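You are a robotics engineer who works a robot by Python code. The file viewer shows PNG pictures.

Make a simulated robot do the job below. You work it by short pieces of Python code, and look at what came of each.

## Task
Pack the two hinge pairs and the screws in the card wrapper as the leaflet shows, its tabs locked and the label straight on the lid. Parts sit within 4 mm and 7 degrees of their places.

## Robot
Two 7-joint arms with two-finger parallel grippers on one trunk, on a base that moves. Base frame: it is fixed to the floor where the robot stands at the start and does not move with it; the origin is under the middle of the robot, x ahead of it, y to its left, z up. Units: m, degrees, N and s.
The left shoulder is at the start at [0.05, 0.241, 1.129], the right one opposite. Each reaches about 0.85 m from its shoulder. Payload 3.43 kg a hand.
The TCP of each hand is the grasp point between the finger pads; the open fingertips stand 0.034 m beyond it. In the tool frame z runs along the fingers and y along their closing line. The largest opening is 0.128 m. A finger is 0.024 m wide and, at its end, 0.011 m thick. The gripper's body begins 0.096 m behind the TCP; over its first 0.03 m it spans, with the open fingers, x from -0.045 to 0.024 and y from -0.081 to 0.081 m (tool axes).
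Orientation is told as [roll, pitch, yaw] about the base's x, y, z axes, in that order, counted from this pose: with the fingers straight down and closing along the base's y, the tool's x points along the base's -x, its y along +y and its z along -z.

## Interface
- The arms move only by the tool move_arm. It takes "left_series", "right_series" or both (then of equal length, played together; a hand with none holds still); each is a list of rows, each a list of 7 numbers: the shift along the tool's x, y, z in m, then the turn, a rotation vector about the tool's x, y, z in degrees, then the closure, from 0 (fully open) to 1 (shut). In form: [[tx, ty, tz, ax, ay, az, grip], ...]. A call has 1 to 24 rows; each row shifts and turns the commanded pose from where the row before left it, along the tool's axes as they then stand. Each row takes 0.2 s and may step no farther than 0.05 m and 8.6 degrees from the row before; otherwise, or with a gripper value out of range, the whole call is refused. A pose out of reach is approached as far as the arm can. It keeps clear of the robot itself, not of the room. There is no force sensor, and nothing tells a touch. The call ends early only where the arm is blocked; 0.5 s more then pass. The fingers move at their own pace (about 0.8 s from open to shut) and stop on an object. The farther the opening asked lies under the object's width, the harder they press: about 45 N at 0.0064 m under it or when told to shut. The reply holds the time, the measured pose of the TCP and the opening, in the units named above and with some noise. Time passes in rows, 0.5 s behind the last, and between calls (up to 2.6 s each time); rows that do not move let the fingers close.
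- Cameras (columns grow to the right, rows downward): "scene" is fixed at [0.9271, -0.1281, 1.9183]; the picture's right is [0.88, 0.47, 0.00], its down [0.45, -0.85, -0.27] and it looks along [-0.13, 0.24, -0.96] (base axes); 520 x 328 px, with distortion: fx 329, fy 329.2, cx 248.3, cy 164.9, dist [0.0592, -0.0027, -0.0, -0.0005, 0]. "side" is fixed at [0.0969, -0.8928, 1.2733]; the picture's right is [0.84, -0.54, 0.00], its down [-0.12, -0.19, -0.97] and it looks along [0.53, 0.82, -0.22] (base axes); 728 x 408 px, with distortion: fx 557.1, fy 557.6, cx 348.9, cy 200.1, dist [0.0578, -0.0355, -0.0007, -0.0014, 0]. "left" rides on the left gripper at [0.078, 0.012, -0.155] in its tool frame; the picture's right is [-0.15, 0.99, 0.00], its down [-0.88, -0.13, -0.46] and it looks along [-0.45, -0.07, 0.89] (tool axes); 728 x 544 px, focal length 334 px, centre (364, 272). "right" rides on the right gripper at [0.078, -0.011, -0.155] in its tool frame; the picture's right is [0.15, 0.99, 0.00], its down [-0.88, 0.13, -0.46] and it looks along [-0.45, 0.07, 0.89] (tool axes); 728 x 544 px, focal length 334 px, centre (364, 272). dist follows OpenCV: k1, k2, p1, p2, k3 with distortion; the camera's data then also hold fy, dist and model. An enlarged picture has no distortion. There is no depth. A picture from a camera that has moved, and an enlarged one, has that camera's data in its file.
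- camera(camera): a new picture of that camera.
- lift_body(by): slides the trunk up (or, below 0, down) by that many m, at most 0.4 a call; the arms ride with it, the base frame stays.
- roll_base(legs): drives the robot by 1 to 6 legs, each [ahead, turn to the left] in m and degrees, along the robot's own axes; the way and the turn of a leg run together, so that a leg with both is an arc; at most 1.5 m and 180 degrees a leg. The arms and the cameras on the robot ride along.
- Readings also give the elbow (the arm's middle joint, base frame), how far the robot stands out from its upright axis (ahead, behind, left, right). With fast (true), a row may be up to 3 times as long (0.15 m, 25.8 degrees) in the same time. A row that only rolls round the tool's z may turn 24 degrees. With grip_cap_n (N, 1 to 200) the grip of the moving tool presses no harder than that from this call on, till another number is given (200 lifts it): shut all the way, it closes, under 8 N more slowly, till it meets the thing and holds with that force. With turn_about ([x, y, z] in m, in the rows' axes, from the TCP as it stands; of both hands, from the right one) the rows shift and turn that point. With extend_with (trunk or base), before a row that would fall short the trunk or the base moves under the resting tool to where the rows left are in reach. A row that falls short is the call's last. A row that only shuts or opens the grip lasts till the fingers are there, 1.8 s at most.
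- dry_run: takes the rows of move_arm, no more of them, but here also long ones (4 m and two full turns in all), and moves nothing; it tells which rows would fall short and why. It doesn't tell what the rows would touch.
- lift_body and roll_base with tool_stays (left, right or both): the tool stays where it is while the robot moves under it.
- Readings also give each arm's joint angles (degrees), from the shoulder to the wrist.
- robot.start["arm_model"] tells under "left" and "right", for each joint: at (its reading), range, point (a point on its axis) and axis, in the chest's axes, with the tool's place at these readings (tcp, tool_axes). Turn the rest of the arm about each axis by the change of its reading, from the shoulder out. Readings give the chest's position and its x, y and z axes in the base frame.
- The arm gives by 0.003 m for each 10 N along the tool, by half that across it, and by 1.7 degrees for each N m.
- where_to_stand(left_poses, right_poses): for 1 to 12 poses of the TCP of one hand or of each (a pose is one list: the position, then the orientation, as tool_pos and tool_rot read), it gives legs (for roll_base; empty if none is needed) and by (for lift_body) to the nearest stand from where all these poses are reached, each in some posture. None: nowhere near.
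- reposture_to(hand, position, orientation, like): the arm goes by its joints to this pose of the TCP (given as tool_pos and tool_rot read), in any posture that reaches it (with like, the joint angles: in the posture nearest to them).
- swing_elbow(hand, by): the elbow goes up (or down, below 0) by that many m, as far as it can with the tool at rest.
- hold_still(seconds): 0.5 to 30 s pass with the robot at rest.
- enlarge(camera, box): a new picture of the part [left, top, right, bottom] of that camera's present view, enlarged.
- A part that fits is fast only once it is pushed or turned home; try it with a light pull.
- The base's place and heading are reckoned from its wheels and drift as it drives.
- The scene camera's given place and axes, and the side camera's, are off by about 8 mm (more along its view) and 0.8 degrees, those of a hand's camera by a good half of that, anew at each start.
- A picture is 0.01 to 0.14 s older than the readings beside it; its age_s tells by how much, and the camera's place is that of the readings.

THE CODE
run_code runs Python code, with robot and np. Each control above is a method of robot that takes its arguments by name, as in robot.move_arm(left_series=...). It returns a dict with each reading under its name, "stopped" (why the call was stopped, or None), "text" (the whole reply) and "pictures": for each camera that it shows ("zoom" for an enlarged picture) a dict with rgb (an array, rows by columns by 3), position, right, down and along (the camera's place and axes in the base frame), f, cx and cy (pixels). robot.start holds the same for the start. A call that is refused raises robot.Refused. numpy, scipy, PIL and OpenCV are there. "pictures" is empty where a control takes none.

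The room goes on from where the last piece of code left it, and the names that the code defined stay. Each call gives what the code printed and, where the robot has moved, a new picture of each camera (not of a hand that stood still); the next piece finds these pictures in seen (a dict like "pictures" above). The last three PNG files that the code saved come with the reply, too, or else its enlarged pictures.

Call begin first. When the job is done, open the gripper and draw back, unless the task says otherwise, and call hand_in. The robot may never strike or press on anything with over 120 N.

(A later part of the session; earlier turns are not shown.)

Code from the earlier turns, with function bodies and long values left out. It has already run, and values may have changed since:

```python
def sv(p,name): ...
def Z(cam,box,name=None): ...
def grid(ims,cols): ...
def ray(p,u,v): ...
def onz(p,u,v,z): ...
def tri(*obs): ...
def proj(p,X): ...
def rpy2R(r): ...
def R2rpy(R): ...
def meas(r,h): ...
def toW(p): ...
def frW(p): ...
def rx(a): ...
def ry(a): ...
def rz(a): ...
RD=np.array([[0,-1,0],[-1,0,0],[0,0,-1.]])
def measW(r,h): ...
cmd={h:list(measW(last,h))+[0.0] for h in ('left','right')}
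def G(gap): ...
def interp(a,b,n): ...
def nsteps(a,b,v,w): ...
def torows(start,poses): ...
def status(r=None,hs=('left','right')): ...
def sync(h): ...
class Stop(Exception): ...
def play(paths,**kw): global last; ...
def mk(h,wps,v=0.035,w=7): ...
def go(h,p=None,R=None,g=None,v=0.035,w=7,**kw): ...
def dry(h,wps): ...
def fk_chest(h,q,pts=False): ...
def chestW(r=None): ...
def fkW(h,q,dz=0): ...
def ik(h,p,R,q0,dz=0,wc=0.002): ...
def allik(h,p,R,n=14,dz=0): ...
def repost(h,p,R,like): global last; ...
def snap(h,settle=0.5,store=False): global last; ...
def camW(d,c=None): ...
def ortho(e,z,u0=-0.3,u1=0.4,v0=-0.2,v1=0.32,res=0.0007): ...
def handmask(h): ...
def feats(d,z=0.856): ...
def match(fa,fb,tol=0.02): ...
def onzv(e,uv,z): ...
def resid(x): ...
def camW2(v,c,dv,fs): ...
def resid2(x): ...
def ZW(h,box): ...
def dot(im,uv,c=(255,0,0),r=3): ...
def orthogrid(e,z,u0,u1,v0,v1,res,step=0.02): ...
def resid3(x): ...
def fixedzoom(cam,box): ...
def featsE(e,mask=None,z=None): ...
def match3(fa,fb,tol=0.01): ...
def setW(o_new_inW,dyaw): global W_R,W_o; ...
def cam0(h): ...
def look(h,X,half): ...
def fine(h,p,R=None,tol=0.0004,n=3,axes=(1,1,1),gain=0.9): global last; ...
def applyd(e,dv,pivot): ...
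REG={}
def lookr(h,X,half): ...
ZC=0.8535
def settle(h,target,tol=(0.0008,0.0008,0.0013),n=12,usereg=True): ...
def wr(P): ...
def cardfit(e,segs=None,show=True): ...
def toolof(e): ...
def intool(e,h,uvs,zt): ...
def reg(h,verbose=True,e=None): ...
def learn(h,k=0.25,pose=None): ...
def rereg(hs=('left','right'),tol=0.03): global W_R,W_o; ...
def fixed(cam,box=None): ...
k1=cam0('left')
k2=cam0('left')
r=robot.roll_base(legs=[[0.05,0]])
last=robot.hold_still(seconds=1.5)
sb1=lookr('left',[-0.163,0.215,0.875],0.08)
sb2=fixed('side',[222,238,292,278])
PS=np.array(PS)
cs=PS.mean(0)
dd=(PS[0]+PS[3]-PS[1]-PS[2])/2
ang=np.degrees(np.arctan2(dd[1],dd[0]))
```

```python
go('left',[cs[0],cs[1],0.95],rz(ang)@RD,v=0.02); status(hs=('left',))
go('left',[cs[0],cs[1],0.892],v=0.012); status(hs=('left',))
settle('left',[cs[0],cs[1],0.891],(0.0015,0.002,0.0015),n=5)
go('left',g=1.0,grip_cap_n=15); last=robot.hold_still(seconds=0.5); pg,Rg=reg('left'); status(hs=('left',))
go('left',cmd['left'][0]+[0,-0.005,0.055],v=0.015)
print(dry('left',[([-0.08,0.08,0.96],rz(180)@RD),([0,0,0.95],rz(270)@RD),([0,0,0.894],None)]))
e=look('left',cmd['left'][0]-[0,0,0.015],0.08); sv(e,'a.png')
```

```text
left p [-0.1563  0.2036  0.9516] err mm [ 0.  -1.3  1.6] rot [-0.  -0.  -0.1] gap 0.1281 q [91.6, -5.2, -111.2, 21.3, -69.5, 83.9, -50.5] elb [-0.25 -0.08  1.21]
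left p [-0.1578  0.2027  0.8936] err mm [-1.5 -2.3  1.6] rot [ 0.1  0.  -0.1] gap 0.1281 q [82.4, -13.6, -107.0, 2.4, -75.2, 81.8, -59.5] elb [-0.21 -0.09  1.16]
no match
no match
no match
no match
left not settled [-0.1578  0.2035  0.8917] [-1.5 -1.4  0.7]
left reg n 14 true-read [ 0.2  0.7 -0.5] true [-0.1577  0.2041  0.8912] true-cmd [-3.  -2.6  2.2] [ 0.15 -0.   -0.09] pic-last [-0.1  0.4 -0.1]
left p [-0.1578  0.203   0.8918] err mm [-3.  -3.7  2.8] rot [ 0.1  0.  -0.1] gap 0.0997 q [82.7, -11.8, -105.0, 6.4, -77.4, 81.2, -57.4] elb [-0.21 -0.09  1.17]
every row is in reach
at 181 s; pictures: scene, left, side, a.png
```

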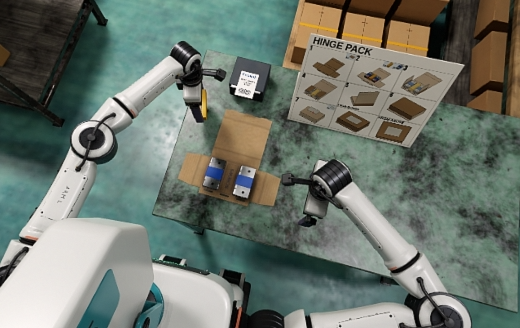

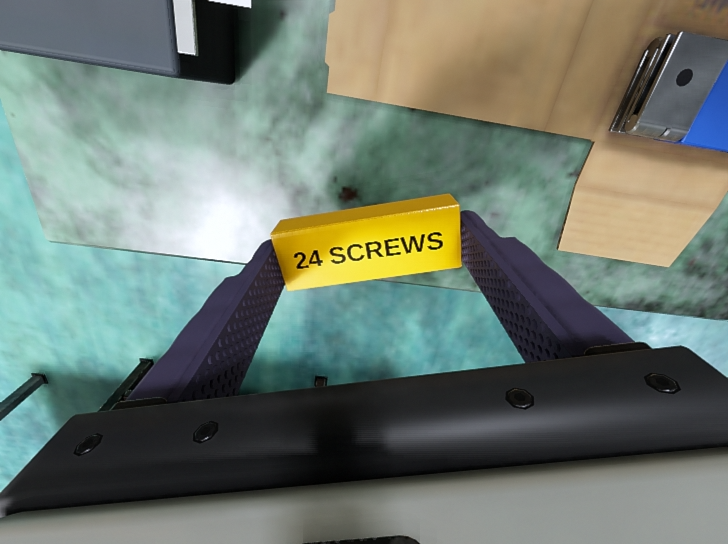

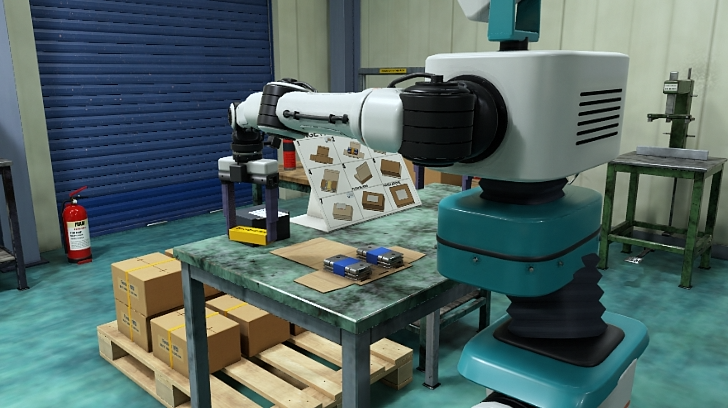

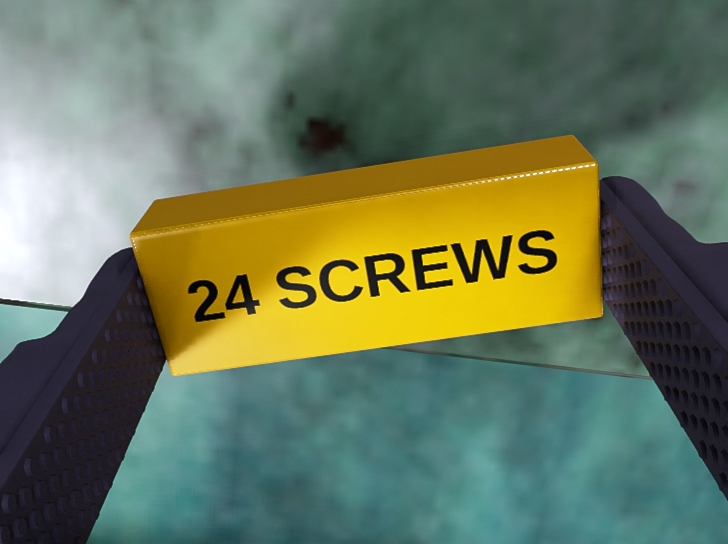

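```python
T=intool(e,'left',[(130,235),(599,162),(603,317),(173,376)],0.0172); off=T.mean(0); print(T*1000,off*1000)
Rs=rz(270)@RD
play({'left':mk('left',[([-0.13,0.12,0.96],None),([-0.08,0.06,0.96],rz(180)@RD),([0,0,0.95],Rs)],v=0.03,w=7)}); status(hs=('left',)); learn('left',0.5,reg('left'))
tgt=wr([0,0,0])[0]-(Rs@off)*[1,1,0]; tgt[2]=0.8915+0.003+0.002
go('left',tgt+[0,0,0.03],Rs,v=0.01); learn('left',0.4,reg('left'))
print(cardfit(applyd(cam0('left'),*REG['left']),show=False))
go('left',tgt,Rs,v=0.008); settle('left',tgt,(0.0007,0.0007,0.0013),n=20); reg('left')
```

```text
[[ 18.9895 -49.4652  17.2   ]
 [ 19.4556  50.1367  17.2   ]
 [-16.391   50.0618  17.2   ]
 [-16.3581 -49.3572  17.2   ]] [ 1.424  0.344 17.2  ]
left p [-0.0023 -0.0017  0.9514] err mm [-2.3 -1.7  1.4] rot [ 0.3  0.1 -0.1] gap 0.0997 q [111.0, -3.3, -119.0, 85.4, -64.2, 63.8, 163.6] elb [-0.26 -0.1   1.31]
left reg n 1661 true-read [-1.3 -0.7 -0.8] true [-0.0063 -0.0028  0.9508] true-cmd [-6.3 -2.8  0.8] [ 0.23  0.   -0.14] pic-last [-2.7 -0.4  0.2]
left reg n 1379 true-read [-1.9 -0.2  0.2] true [-0.0012 -0.0002  0.9276] true-cmd [-2.  -0.9  1.1] [ 0.19 -0.01 -0.28] pic-last [-0.7  0.6 -1. ]
[-0.0007  0.001  -0.0628]
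left not settled [-0.002  -0.0004  0.8964] [-2.9 -1.  -0.1]
left reg n 1048 true-read [-1.8 -0.9 -0.5] true [-0.002  -0.0003  0.8964] true-cmd [-1.5 -2.   0.7] [ 0.1  -0.05  0.01] pic-last [-0.9  0.4  0.4]
at 196 s; pictures: scene, left, side
```

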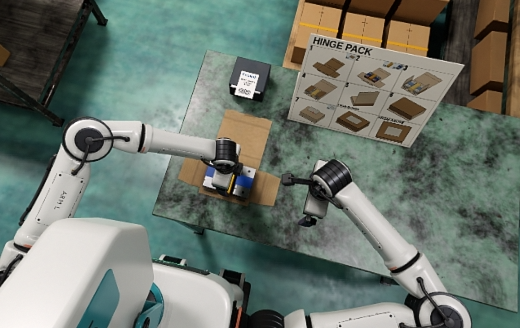

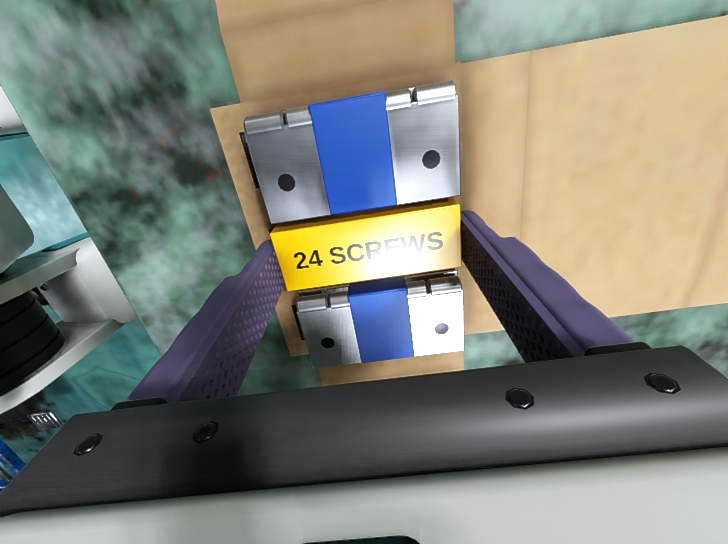

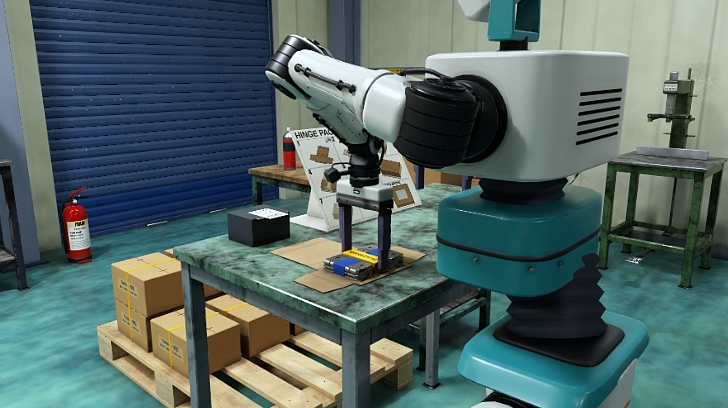

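```python
def settle(h,target,tol=(0.0008,0.0008,0.0013),n=12,usereg=True):
    target=np.array(target,float); tol=np.array(tol); errs=[]
    for i in range(n):
        p,R=reg(h,False) if usereg else measW(last,h)
        e=target-p
        if np.all(np.abs(e)<tol): print(h,'settled',i,p,np.round(-e*1000,1)); return p,R
        errs.append(p-cmd[h][0]); b=np.sum(errs,0)/(len(errs)+0.7)
        nx=target-b
        if np.linalg.norm(nx-cmd[h][0])<0.0003: nx=nx+np.random.choice([-1,1],3)*0.0002
        go(h,nx)
    p,R=reg(h,False) if usereg else measW(last,h); print(h,'not settled',p,np.round((p-target)*1000,1)); return p,R
p,R=settle('left',tgt,(0.0008,0.0008,0.0014),n=20)
if np.abs(p-tgt)[:2].max()<0.0012:
    go('left',g=G(0.112)); last=robot.hold_still(seconds=0.5)
    go('left',cmd['left'][0]+[0,0,0.07],v=0.02); go('left',[0.04,0,0.99],g=0)
    reg('left'); print(cardfit(applyd(cam0('left'),*REG['left']),show=False))
    e=lookr('left',[0,0,0.86],0.14)
    sv(orthogrid(e,0.877,-0.10,0.10,-0.08,0.08,0.0002,0.01),'a.png')
```

```text
left settled 1 [0.0006 0.0002 0.8963] [-0.2 -0.4 -0.2]
left reg n 2049 true-read [-1.8 -0.8 -1.3] true [ 0.0386 -0.0023  0.9907] true-cmd [-1.4 -2.3  0.7] [ 0.14 -0.01  0.06] pic-last [-1.6 -0.2  0.4]
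[-0.0005  0.001  -0.0719]
at 200 s; pictures: scene, left, side, a.png
```

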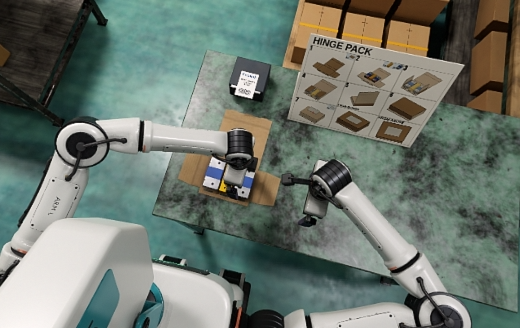

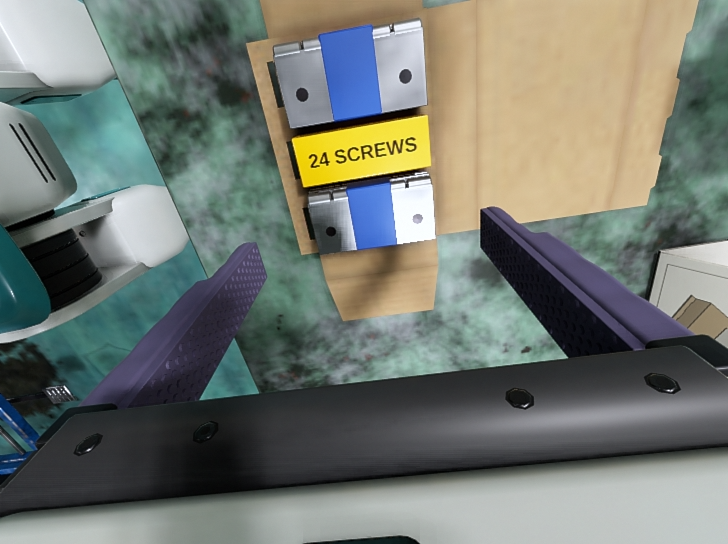

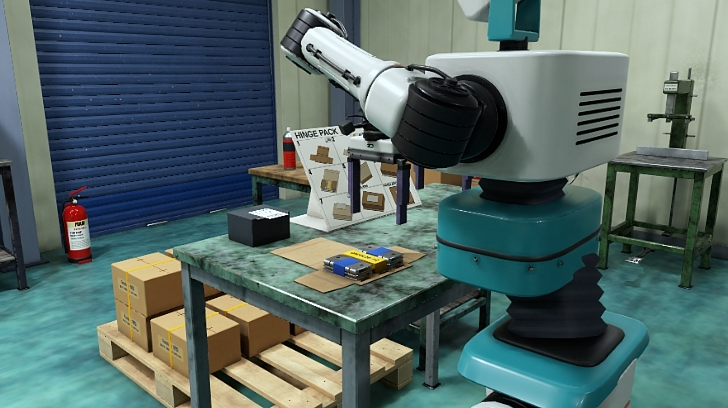

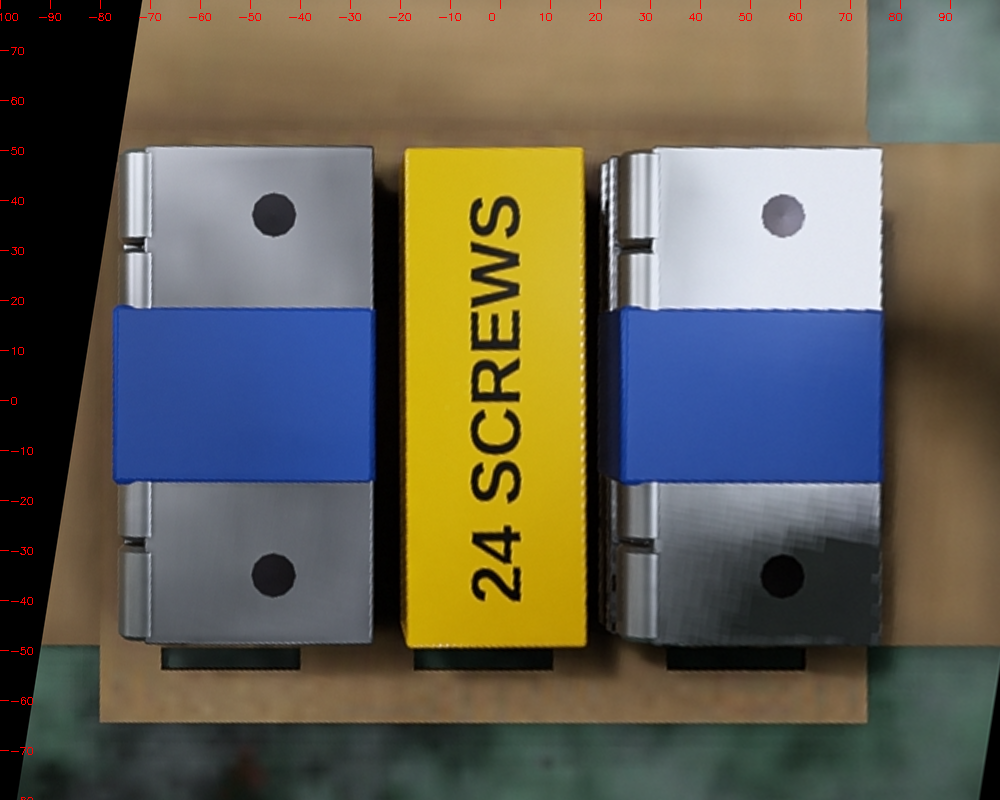

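```python
WOFF=np.array([-0.0005,0.001,-0.05])
RL=rz(90)@RD; RR=rz(-90)@RD
play({'left':mk('left',[([-0.1,0,0.99],rz(180)@RD),([-0.165,0,0.95],RL)],w=8)}); learn('left',0.4,reg('left'))
go('right',[0.165,0,0.95],RR); learn('right',0.5,reg('right'))
eL=lookr('left',[-0.125,0,0.853],0.09); eR=lookr('right',[0.125,0,0.853],0.09)
sv(grid([orthogrid(eL,ZC,-0.18,-0.07,-0.08,0.08,0.0002,0.01),orthogrid(eR,ZC,0.07,0.18,-0.08,0.08,0.0002,0.01)],2),'a.png')
```

```text
left reg n 938 true-read [-1.2 -0.8 -0.4] true [-0.1631 -0.0003  0.9506] true-cmd [ 1.9 -0.3  0.6] [-0.15 -0.15 -0.11] pic-last [ 0.4  1.3 -0.4]
right reg n 1830 true-read [-1.3 -0.  -0.2] true [ 0.1622 -0.0003  0.9511] true-cmd [-2.8 -0.3  1.1] [ 0.24 -0.11 -0.27] pic-last [0.9 0.3 0.3]
at 207 s; pictures: scene, right, left, side, a.png
```

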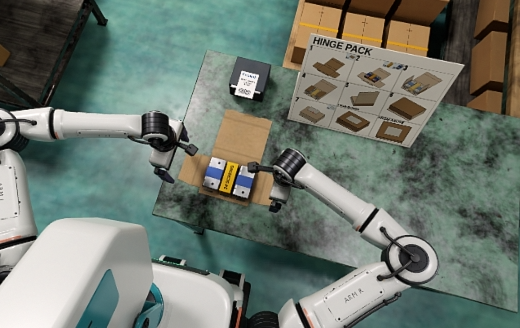

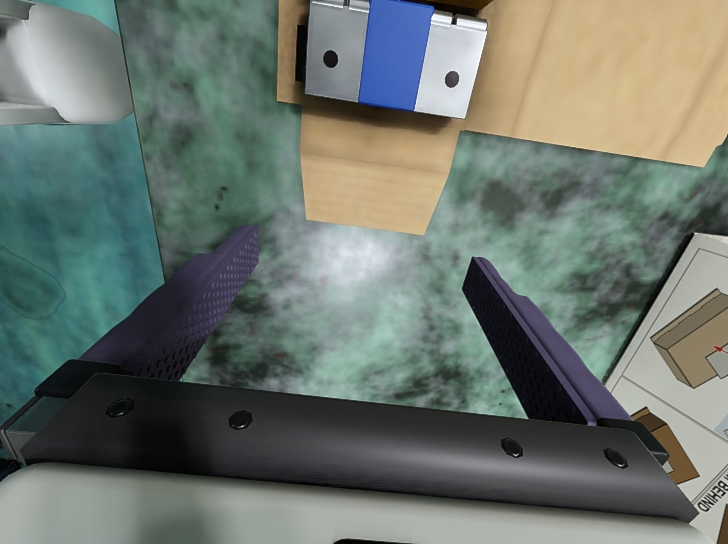

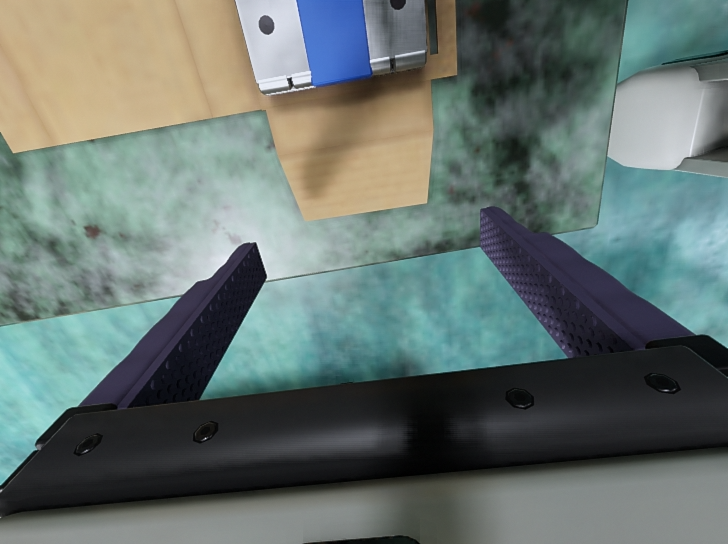

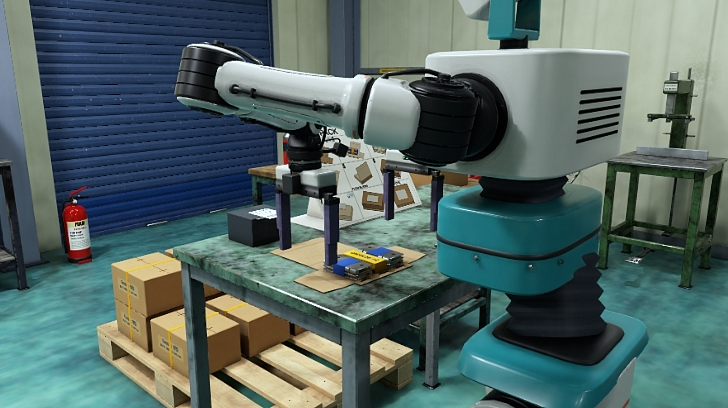

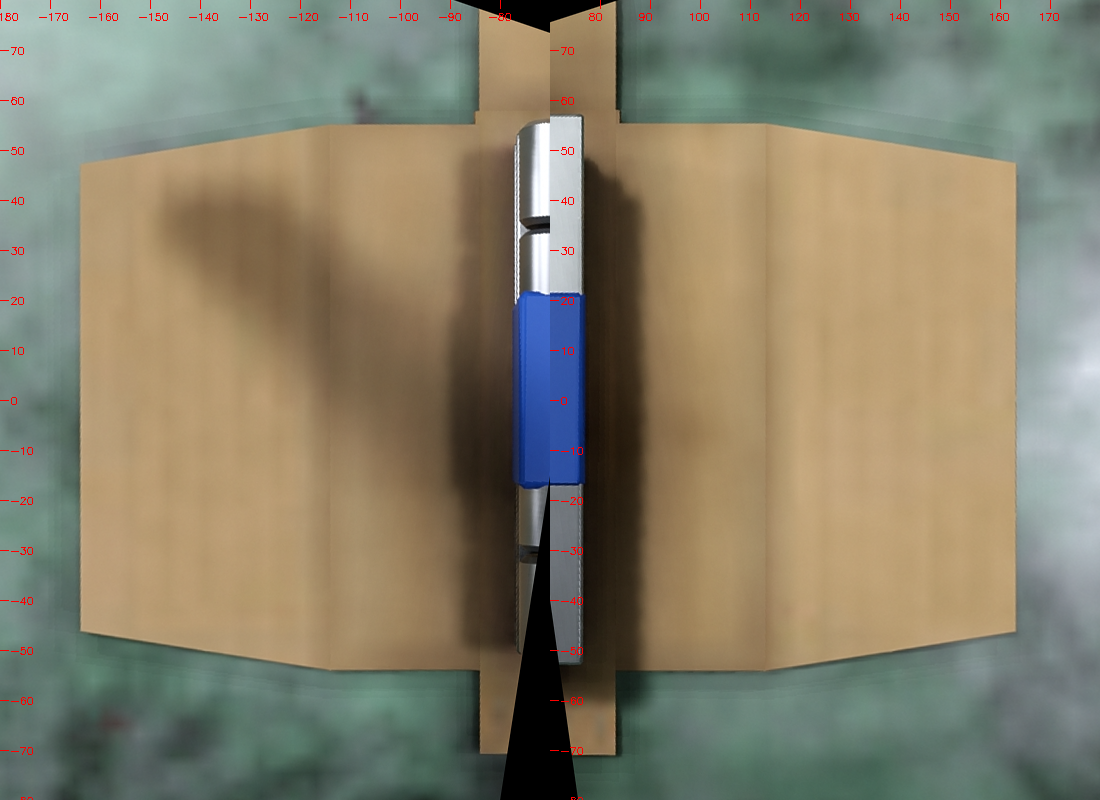

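```python
go('right',[0.2,0,0.98])
go('left',[-0.160,0.0007,0.90],RL,g=G(0.115),v=0.015); learn('left',0.3,reg('left'))
go('left',[-0.160,0.0007,0.886],v=0.006)
p,R=settle('left',[-0.160,0.0007,0.8850],(0.002,0.001,0.0005),n=15)
a=fixed('side',[275,250,365,300])
go('left',g=1.0,grip_cap_n=8); last=robot.hold_still(seconds=1.0); status(hs=('left',)); pg,Rg=reg('left')
b=fixed('side',[275,250,365,300]); sv(grid([a['rgb'],b['rgb']],2),'a.png')
```

```text
left reg n 397 true-read [ 0.3  0.2 -0.9] true [-0.1591  0.0004  0.8994] true-cmd [ 0.9 -0.3 -0.6] [0.06 0.14 0.09] pic-last [-1.3  0.7 -0.5]
left settled 1 [-0.1598  0.0007  0.885 ] [0.2 0.  0. ]
left p [-0.1602  0.0003  0.886 ] err mm [-0.1 -0.2  1.1] rot [-0.   0.3  0.2] gap 0.0968 q [96.1, 26.2, -113.6, 101.4, -88.8, 68.7, -19.4] elb [-0.42 -0.12  1.23]
left reg n 478 true-read [-1.  -0.1  0.3] true [-0.1613  0.0008  0.8848] true-cmd [-1.2  0.3 -0.1] [0.04 0.24 0.17] pic-last [-0.1  0.6 -1.4]
at 214 s; pictures: scene, right, left, side, a.png
```

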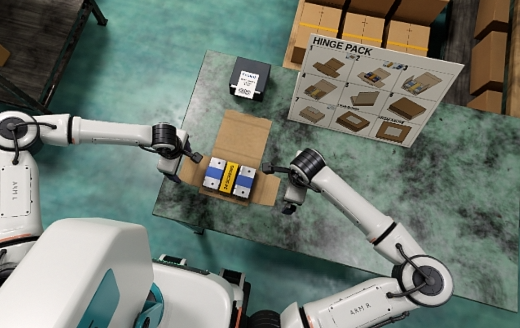

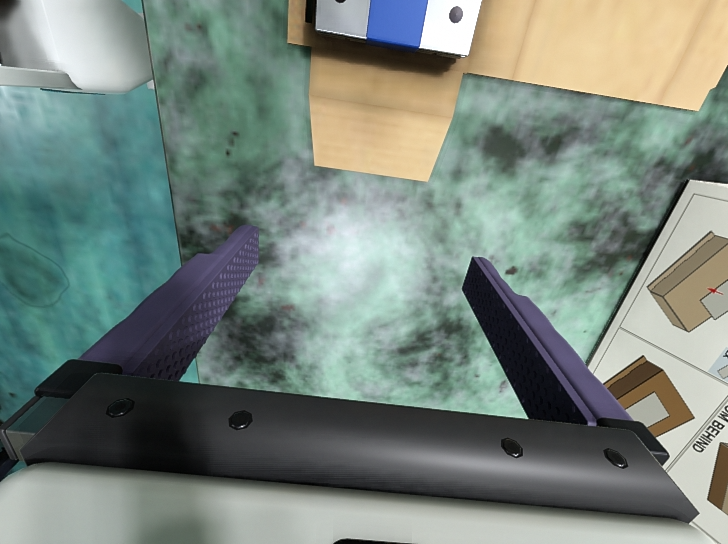

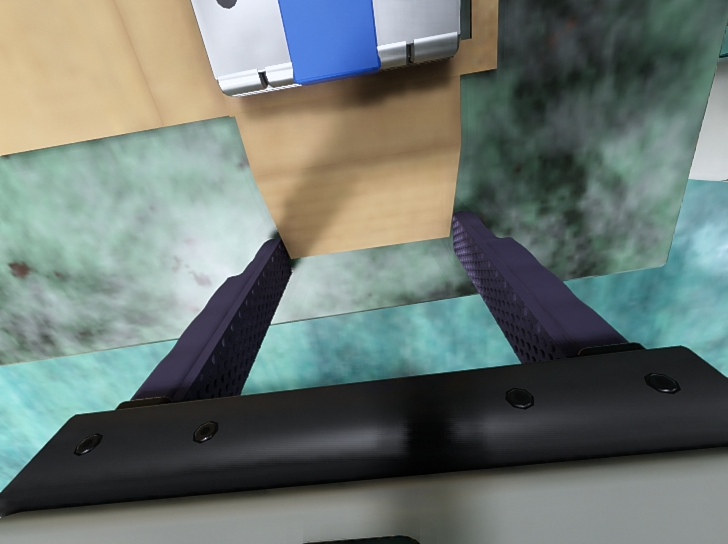

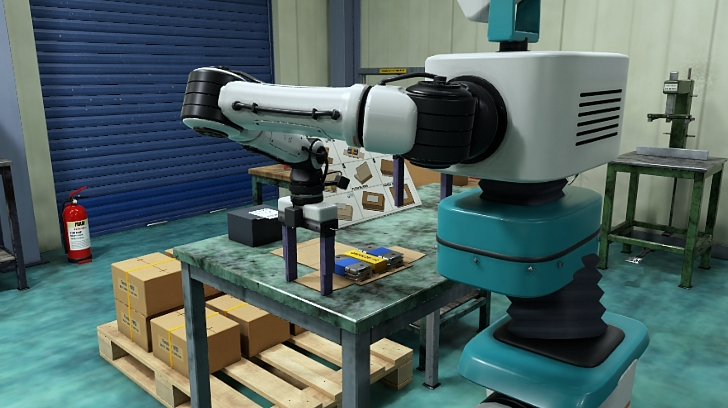

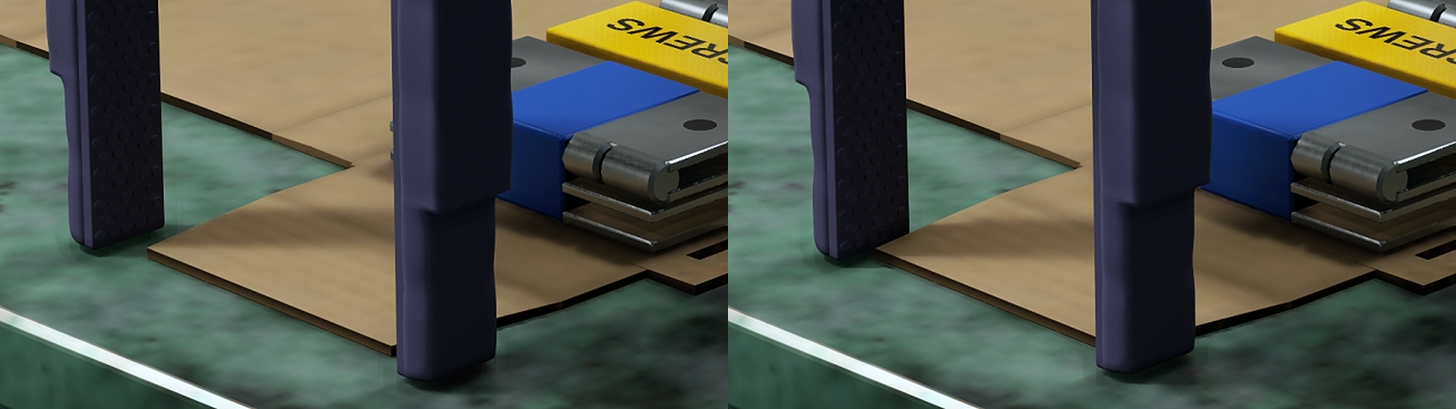

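```python
go('right',[0.3,-0.02,1.0])
def wingpose(s,th,hr,r,p0,R0_,c0,g):
    """s=-1 left,+1 right; th wing angle; hr hand rotation; contact c0 at start"""
    piv=np.array([WOFF[0]+s*0.084,c0[1],0.852]); c=piv+r*np.array([s*np.cos(np.radians(th)),0,np.sin(np.radians(th))])
    Q=ry(-s*hr); return (c+Q@(p0-c0),Q@R0_,g)
p0L=cmd['left'][0].copy(); c0L=np.array([-0.1485,0.0007,0.852]); rL=0.064
play({'left':[wingpose(-1,t,t*0.6,rL-0.001*min(1,t/10),p0L,RL,c0L,1.0) for t in np.arange(2.5,25.1,2.5)]}); status(hs=('left',))
b=fixed('side',[275,235,385,300]); sv(b,'a.png')
```

```text
left p [-0.144   0.0001  0.9134] err mm [ 0.3 -0.5 -0. ] rot [0.1 0.2 0.3] gap 0.0807 q [99.8, 12.6, -114.4, 94.8, -85.5, 81.9, -13.7] elb [-0.34 -0.09  1.25]
at 218 s; pictures: scene, right, left, side, a.png
```

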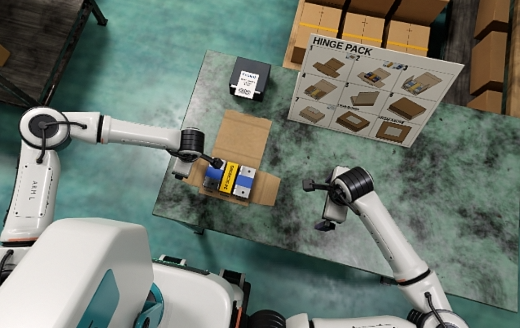

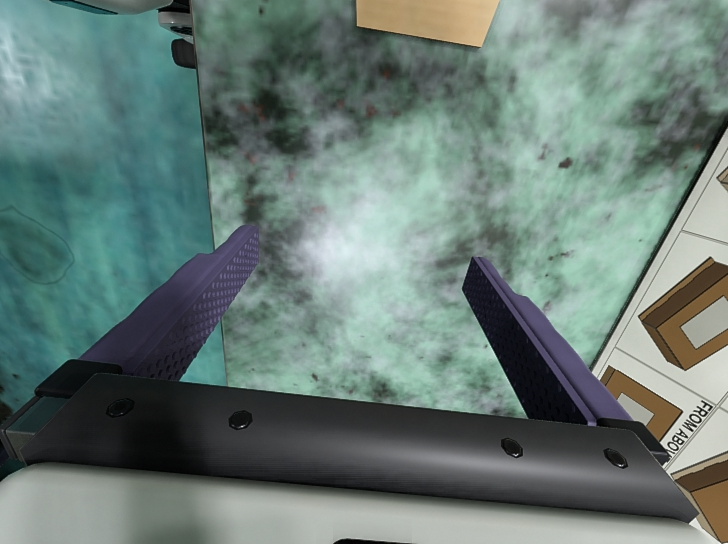

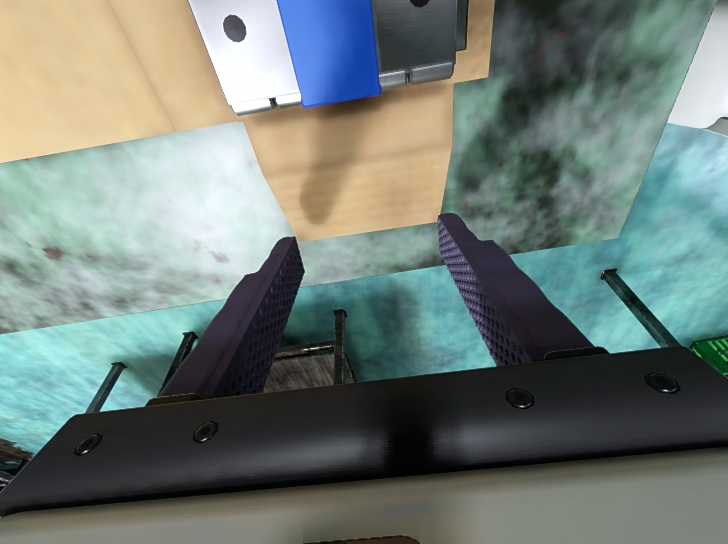

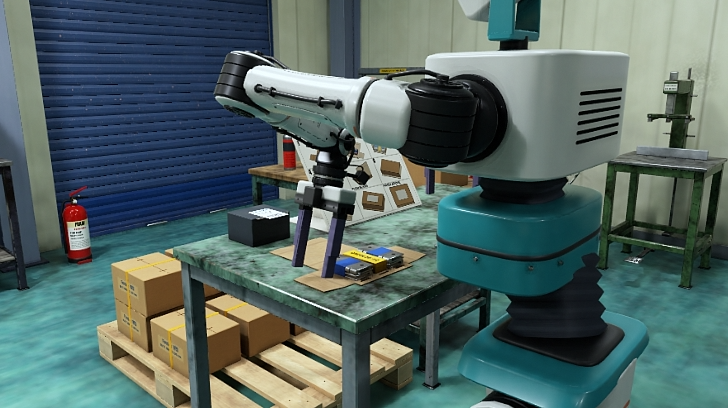

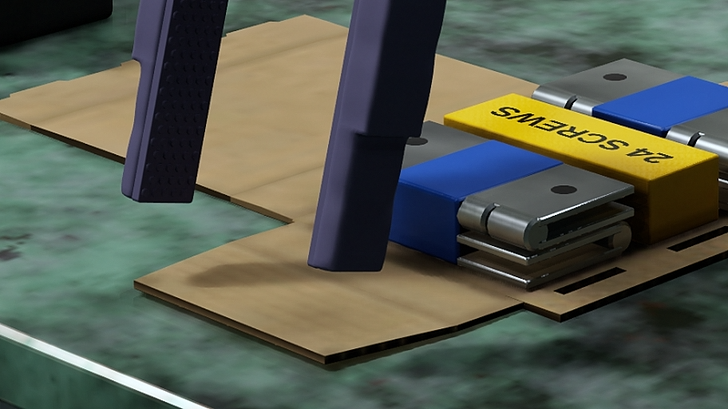

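```python
def onv(e,u,v,vv):
    o,d=ray(e,u+.5,v+.5); return o+d*(vv-o[1])/d[1]
print(onv(b,134,281,0.0475),onv(b,327,357,-0.046),onv(b,452,327,-0.054),onv(b,527,303,-0.054),onv(b,561,315,-0.0707))
go('left',[-0.165,0.0007,0.94],RL,g=G(0.118),v=0.015); learn('left',0.3,reg('left')); print(cardfit(applyd(cam0('left'),*REG['left'])))
eL=lookr('left',[-0.125,0,0.853],0.09); b=fixed('side',[285,255,355,298])
sv(grid([eL['rgb'],b['rgb']],2),'a.png')
```

```text
[-0.1634  0.0475  0.8547] [-0.1622 -0.046   0.8543] [-0.1156 -0.054   0.8532] [-0.0815 -0.054   0.8517] [-0.0828 -0.0707  0.8526]
left reg n 624 true-read [-0.6  0.5 -0.8] true [-0.1659  0.0011  0.9407] true-cmd [-0.9  0.4  0.7] [ 0.08 -0.14  0.14] pic-last [ 0.1 -0.2  0.3]
   seg [-80.  -71.7] 2 0.5
   seg [-83.5  95. ] 12 0.4
   seg [83.5 95. ] 0 None
   seg [-112.  -55.] 12 0.4
   seg [ 88. -55.] 0 None
   seg [-112.    54.5] 12 -0.5
   seg [88.  54.5] 0 None
[-0.0005  0.0008  0.1157]
at 221 s; pictures: scene, left, side, a.png
```

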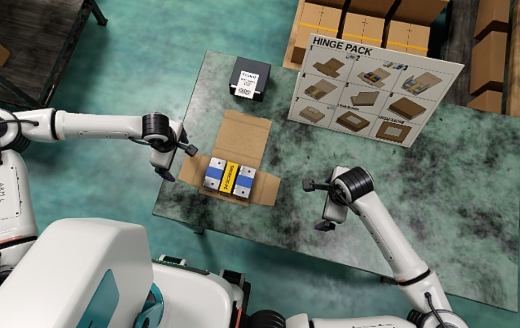

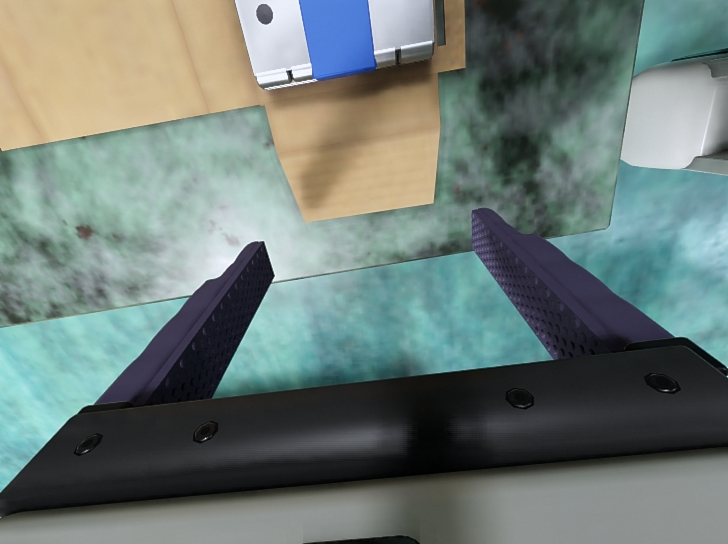

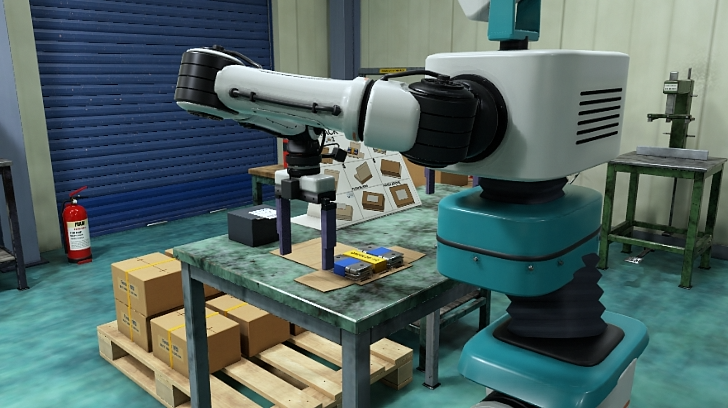

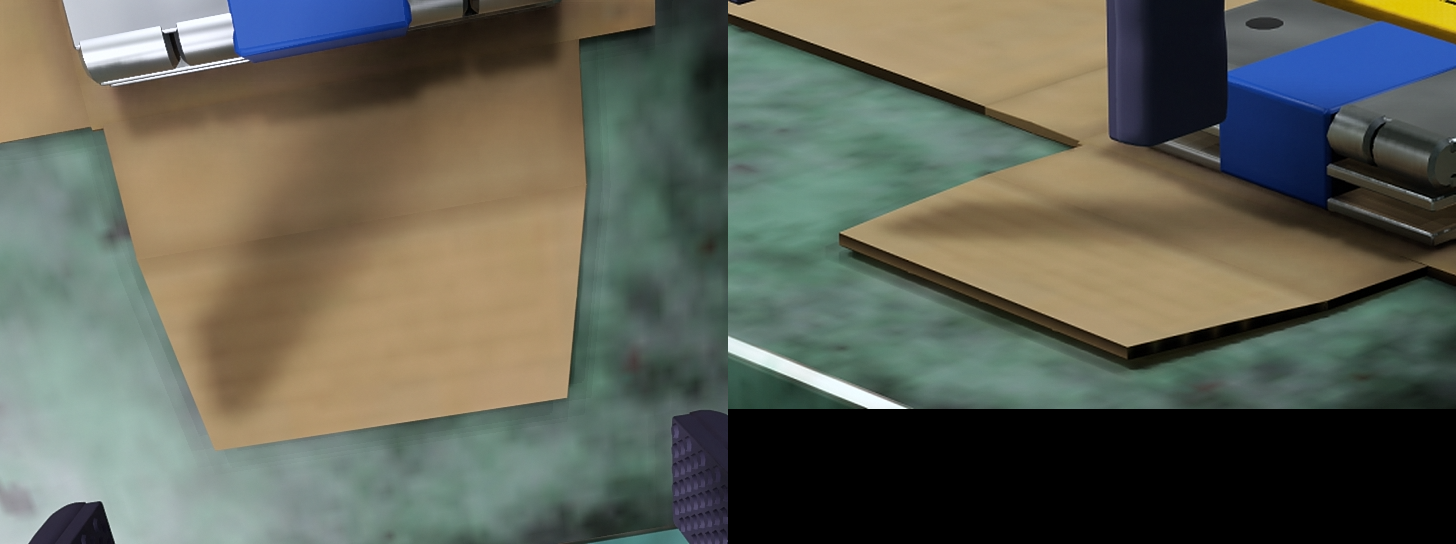

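```python
go('left',[-0.156,0.0007,0.895],RL,g=G(0.115),v=0.015)
go('left',[-0.156,0.0007,0.8855],v=0.006)
p,R=settle('left',[-0.156,0.0007,0.8848],(0.002,0.001,0.0005),n=15)
go('left',g=1.0,grip_cap_n=16); last=robot.hold_still(seconds=1.0); status(hs=('left',)); pg,Rg=reg('left')
p0L=cmd['left'][0].copy(); c0L=np.array([p0L[0]+0.012,0.0007,0.852]); rL=-0.0845-c0L[0]; print(p0L,rL)
ims=[fixed('side',[275,235,385,300])['rgb']]
thL=0
for t in (5,10,15):
    play({'left':[wingpose(-1,tt,tt,rL-0.0005,p0L,RL,c0L,1.0) for tt in np.linspace(thL,t,3)[1:]]}); thL=t; print(t,last['left_finger_gap'])
    ims.append(fixed('side',[275,235,385,300])['rgb'])
    if last['left_finger_gap']<0.093: break
sv(grid(ims,2),'a.png')
```

```text
left settled 1 [-0.1553  0.0004  0.8849] [ 0.7 -0.3  0.1]
left p [-0.1546 -0.0001  0.8851] err mm [ 1.8 -1.   0.5] rot [-0.1 -0.   0.3] gap 0.0986 q [94.7, 25.7, -112.2, 100.8, -89.4, 69.5, -19.2] elb [-0.41 -0.11  1.23]
left reg n 488 true-read [-2.7  0.3 -0.4] true [-0.1553  0.0005  0.8848] true-cmd [ 1.  -0.4  0.2] [-0.07  0.03  0.21] pic-last [2.  0.2 0.1]
[-0.1563  0.0009  0.8846] 0.0598365849230129
5 0.0986
10 0.0985
15 0.0985
at 229 s; pictures: scene, left, side, a.png
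```

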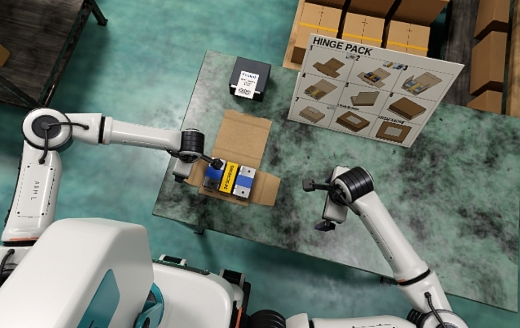

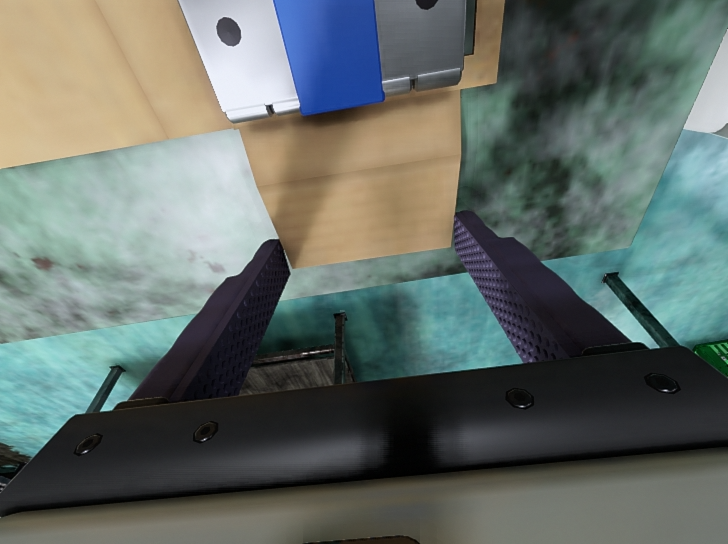

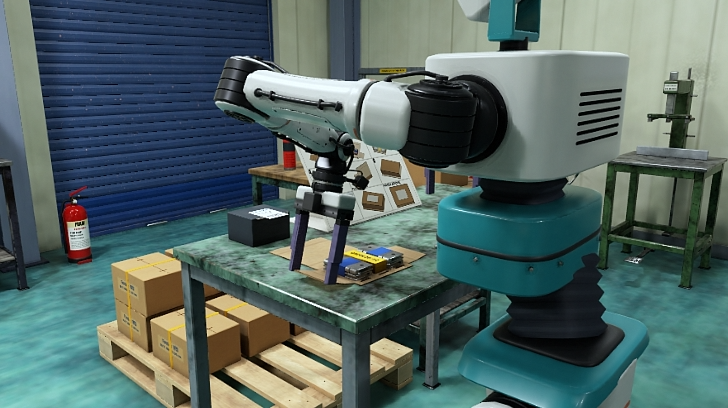

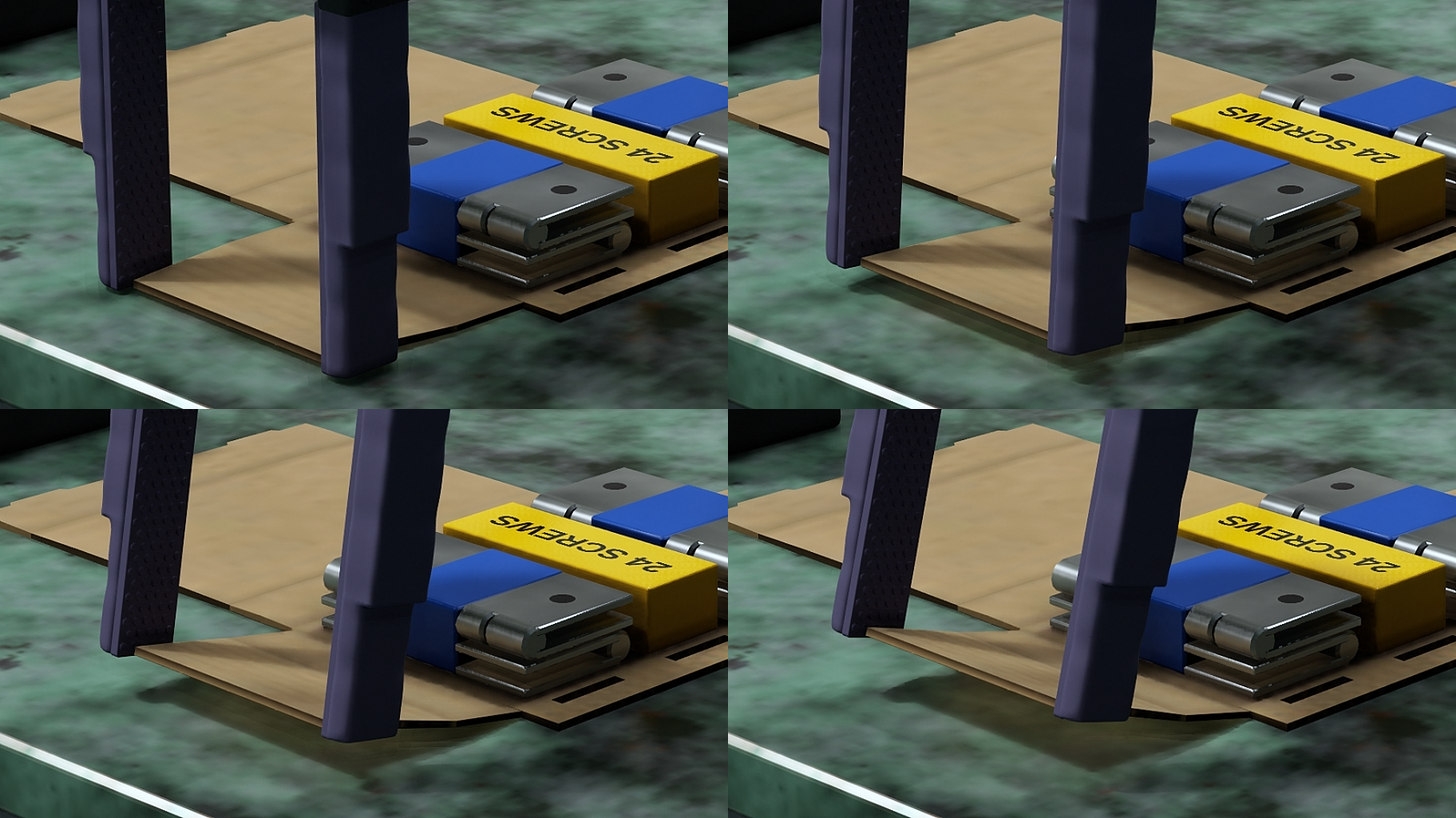

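```python
ims=[]
for t in (25,35,45):
    play({'left':[wingpose(-1,tt,tt,rL-0.0005,p0L,RL,c0L,1.0) for tt in np.linspace(thL,t,4)[1:]]}); thL=t; status(hs=('left',))
    ims.append(fixed('side',[275,225,395,300])['rgb'])
    if last['left_finger_gap']<0.093: break
go('left',g=G(0.12)); last=robot.hold_still(seconds=1.0)
b=fixed('side',[275,225,395,300]); ims.append(b['rgb'])
sv(grid(ims,2),'a.png')
```

```text
left p [-0.1358  0.001   0.9111] err mm [-0.5  0.1 -0.6] rot [-0.1  0.1  0.3] gap 0.0983 q [99.0, 3.1, -116.4, 87.5, -84.5, 89.4, -12.2] elb [-0.29 -0.08  1.25]
left p [-0.1244  0.0005  0.9195] err mm [-0.1 -0.4 -0.1] rot [-0.2  0.2  0.2] gap 0.0982 q [98.1, -6.2, -118.7, 78.8, -82.9, 97.4, -12.6] elb [-0.24 -0.08  1.24]
left p [-0.1122 -0.0003  0.9259] err mm [-0.3 -1.2  0.4] rot [-0.1  0.3  0.2] gap 0.0979 q [95.7, -15.8, -122.1, 68.1, -82.1, 105.5, -14.6] elb [-0.19 -0.09  1.23]
at 234 s; pictures: scene, left, side, a.png
```

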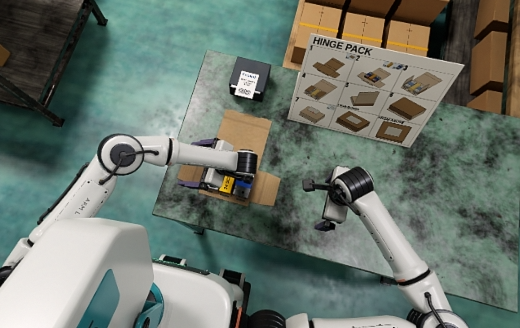

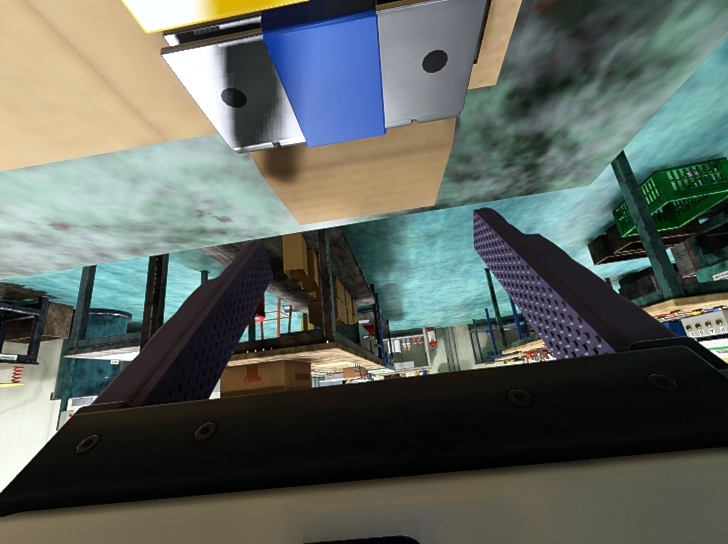

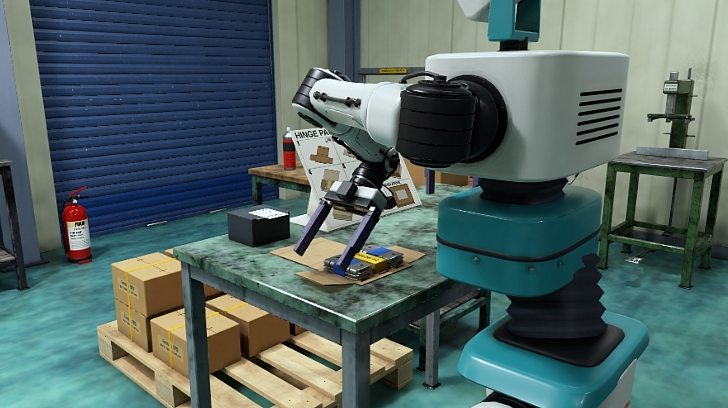

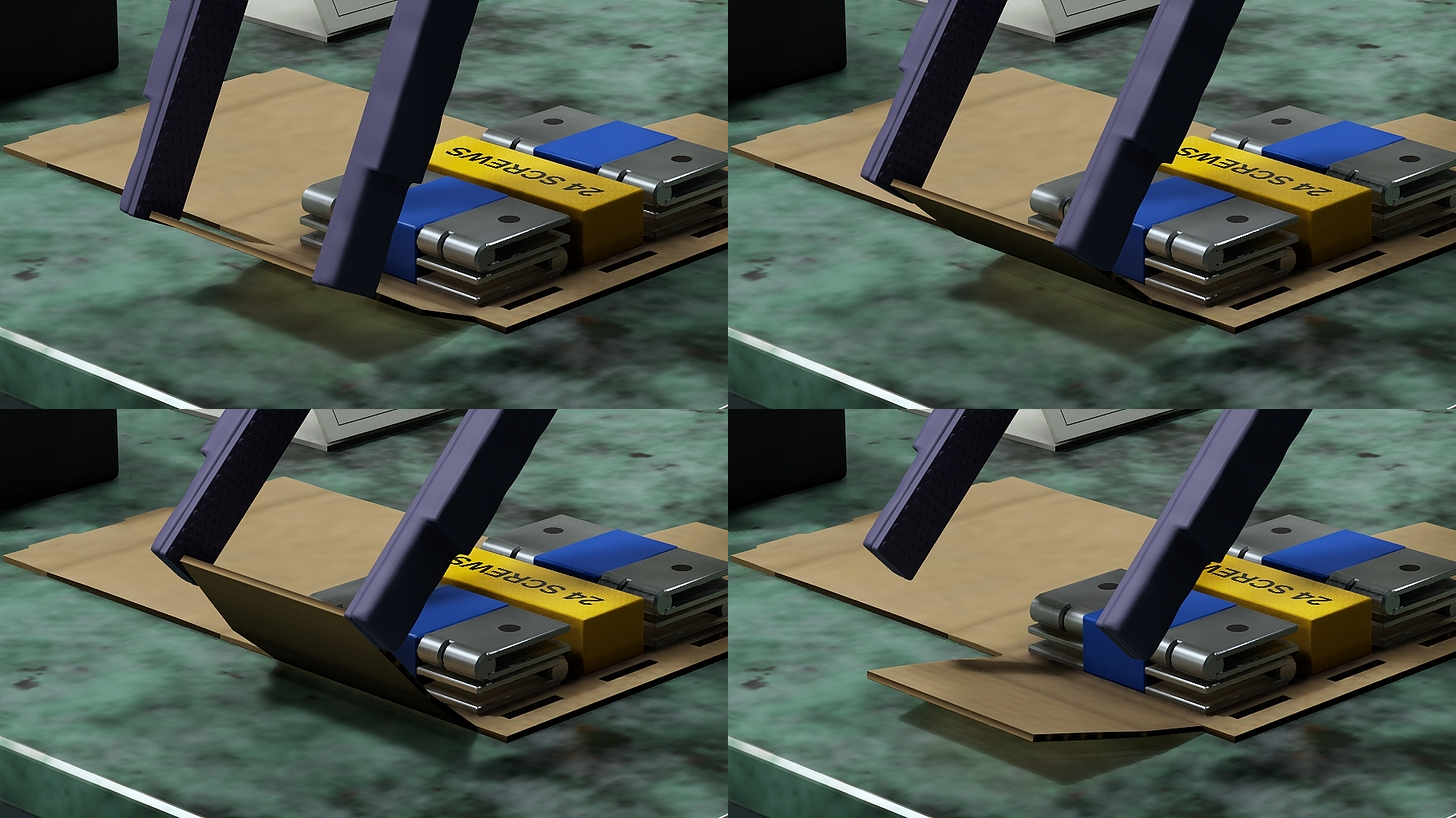

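```python
print(onv(b,140,262,0.0475),onv(b,304,326,-0.046),onv(b,415,325,-0.054),onv(b,478,318,-0.054))
go('left',[-0.13,0.0007,0.96],RL,v=0.015)
b1=fixed('side',[285,250,355,293]); last=robot.hold_still(seconds=10); b2=fixed('side',[285,250,355,293])
sv(grid([b1['rgb'],b2['rgb']],2),'a.png')
```

```text
[-0.1615  0.0475  0.8687] [-0.1621 -0.046   0.8688] [-0.1144 -0.054   0.8579] [-0.0814 -0.054   0.8513]
at 246 s; pictures: scene, left, side, a.png
```

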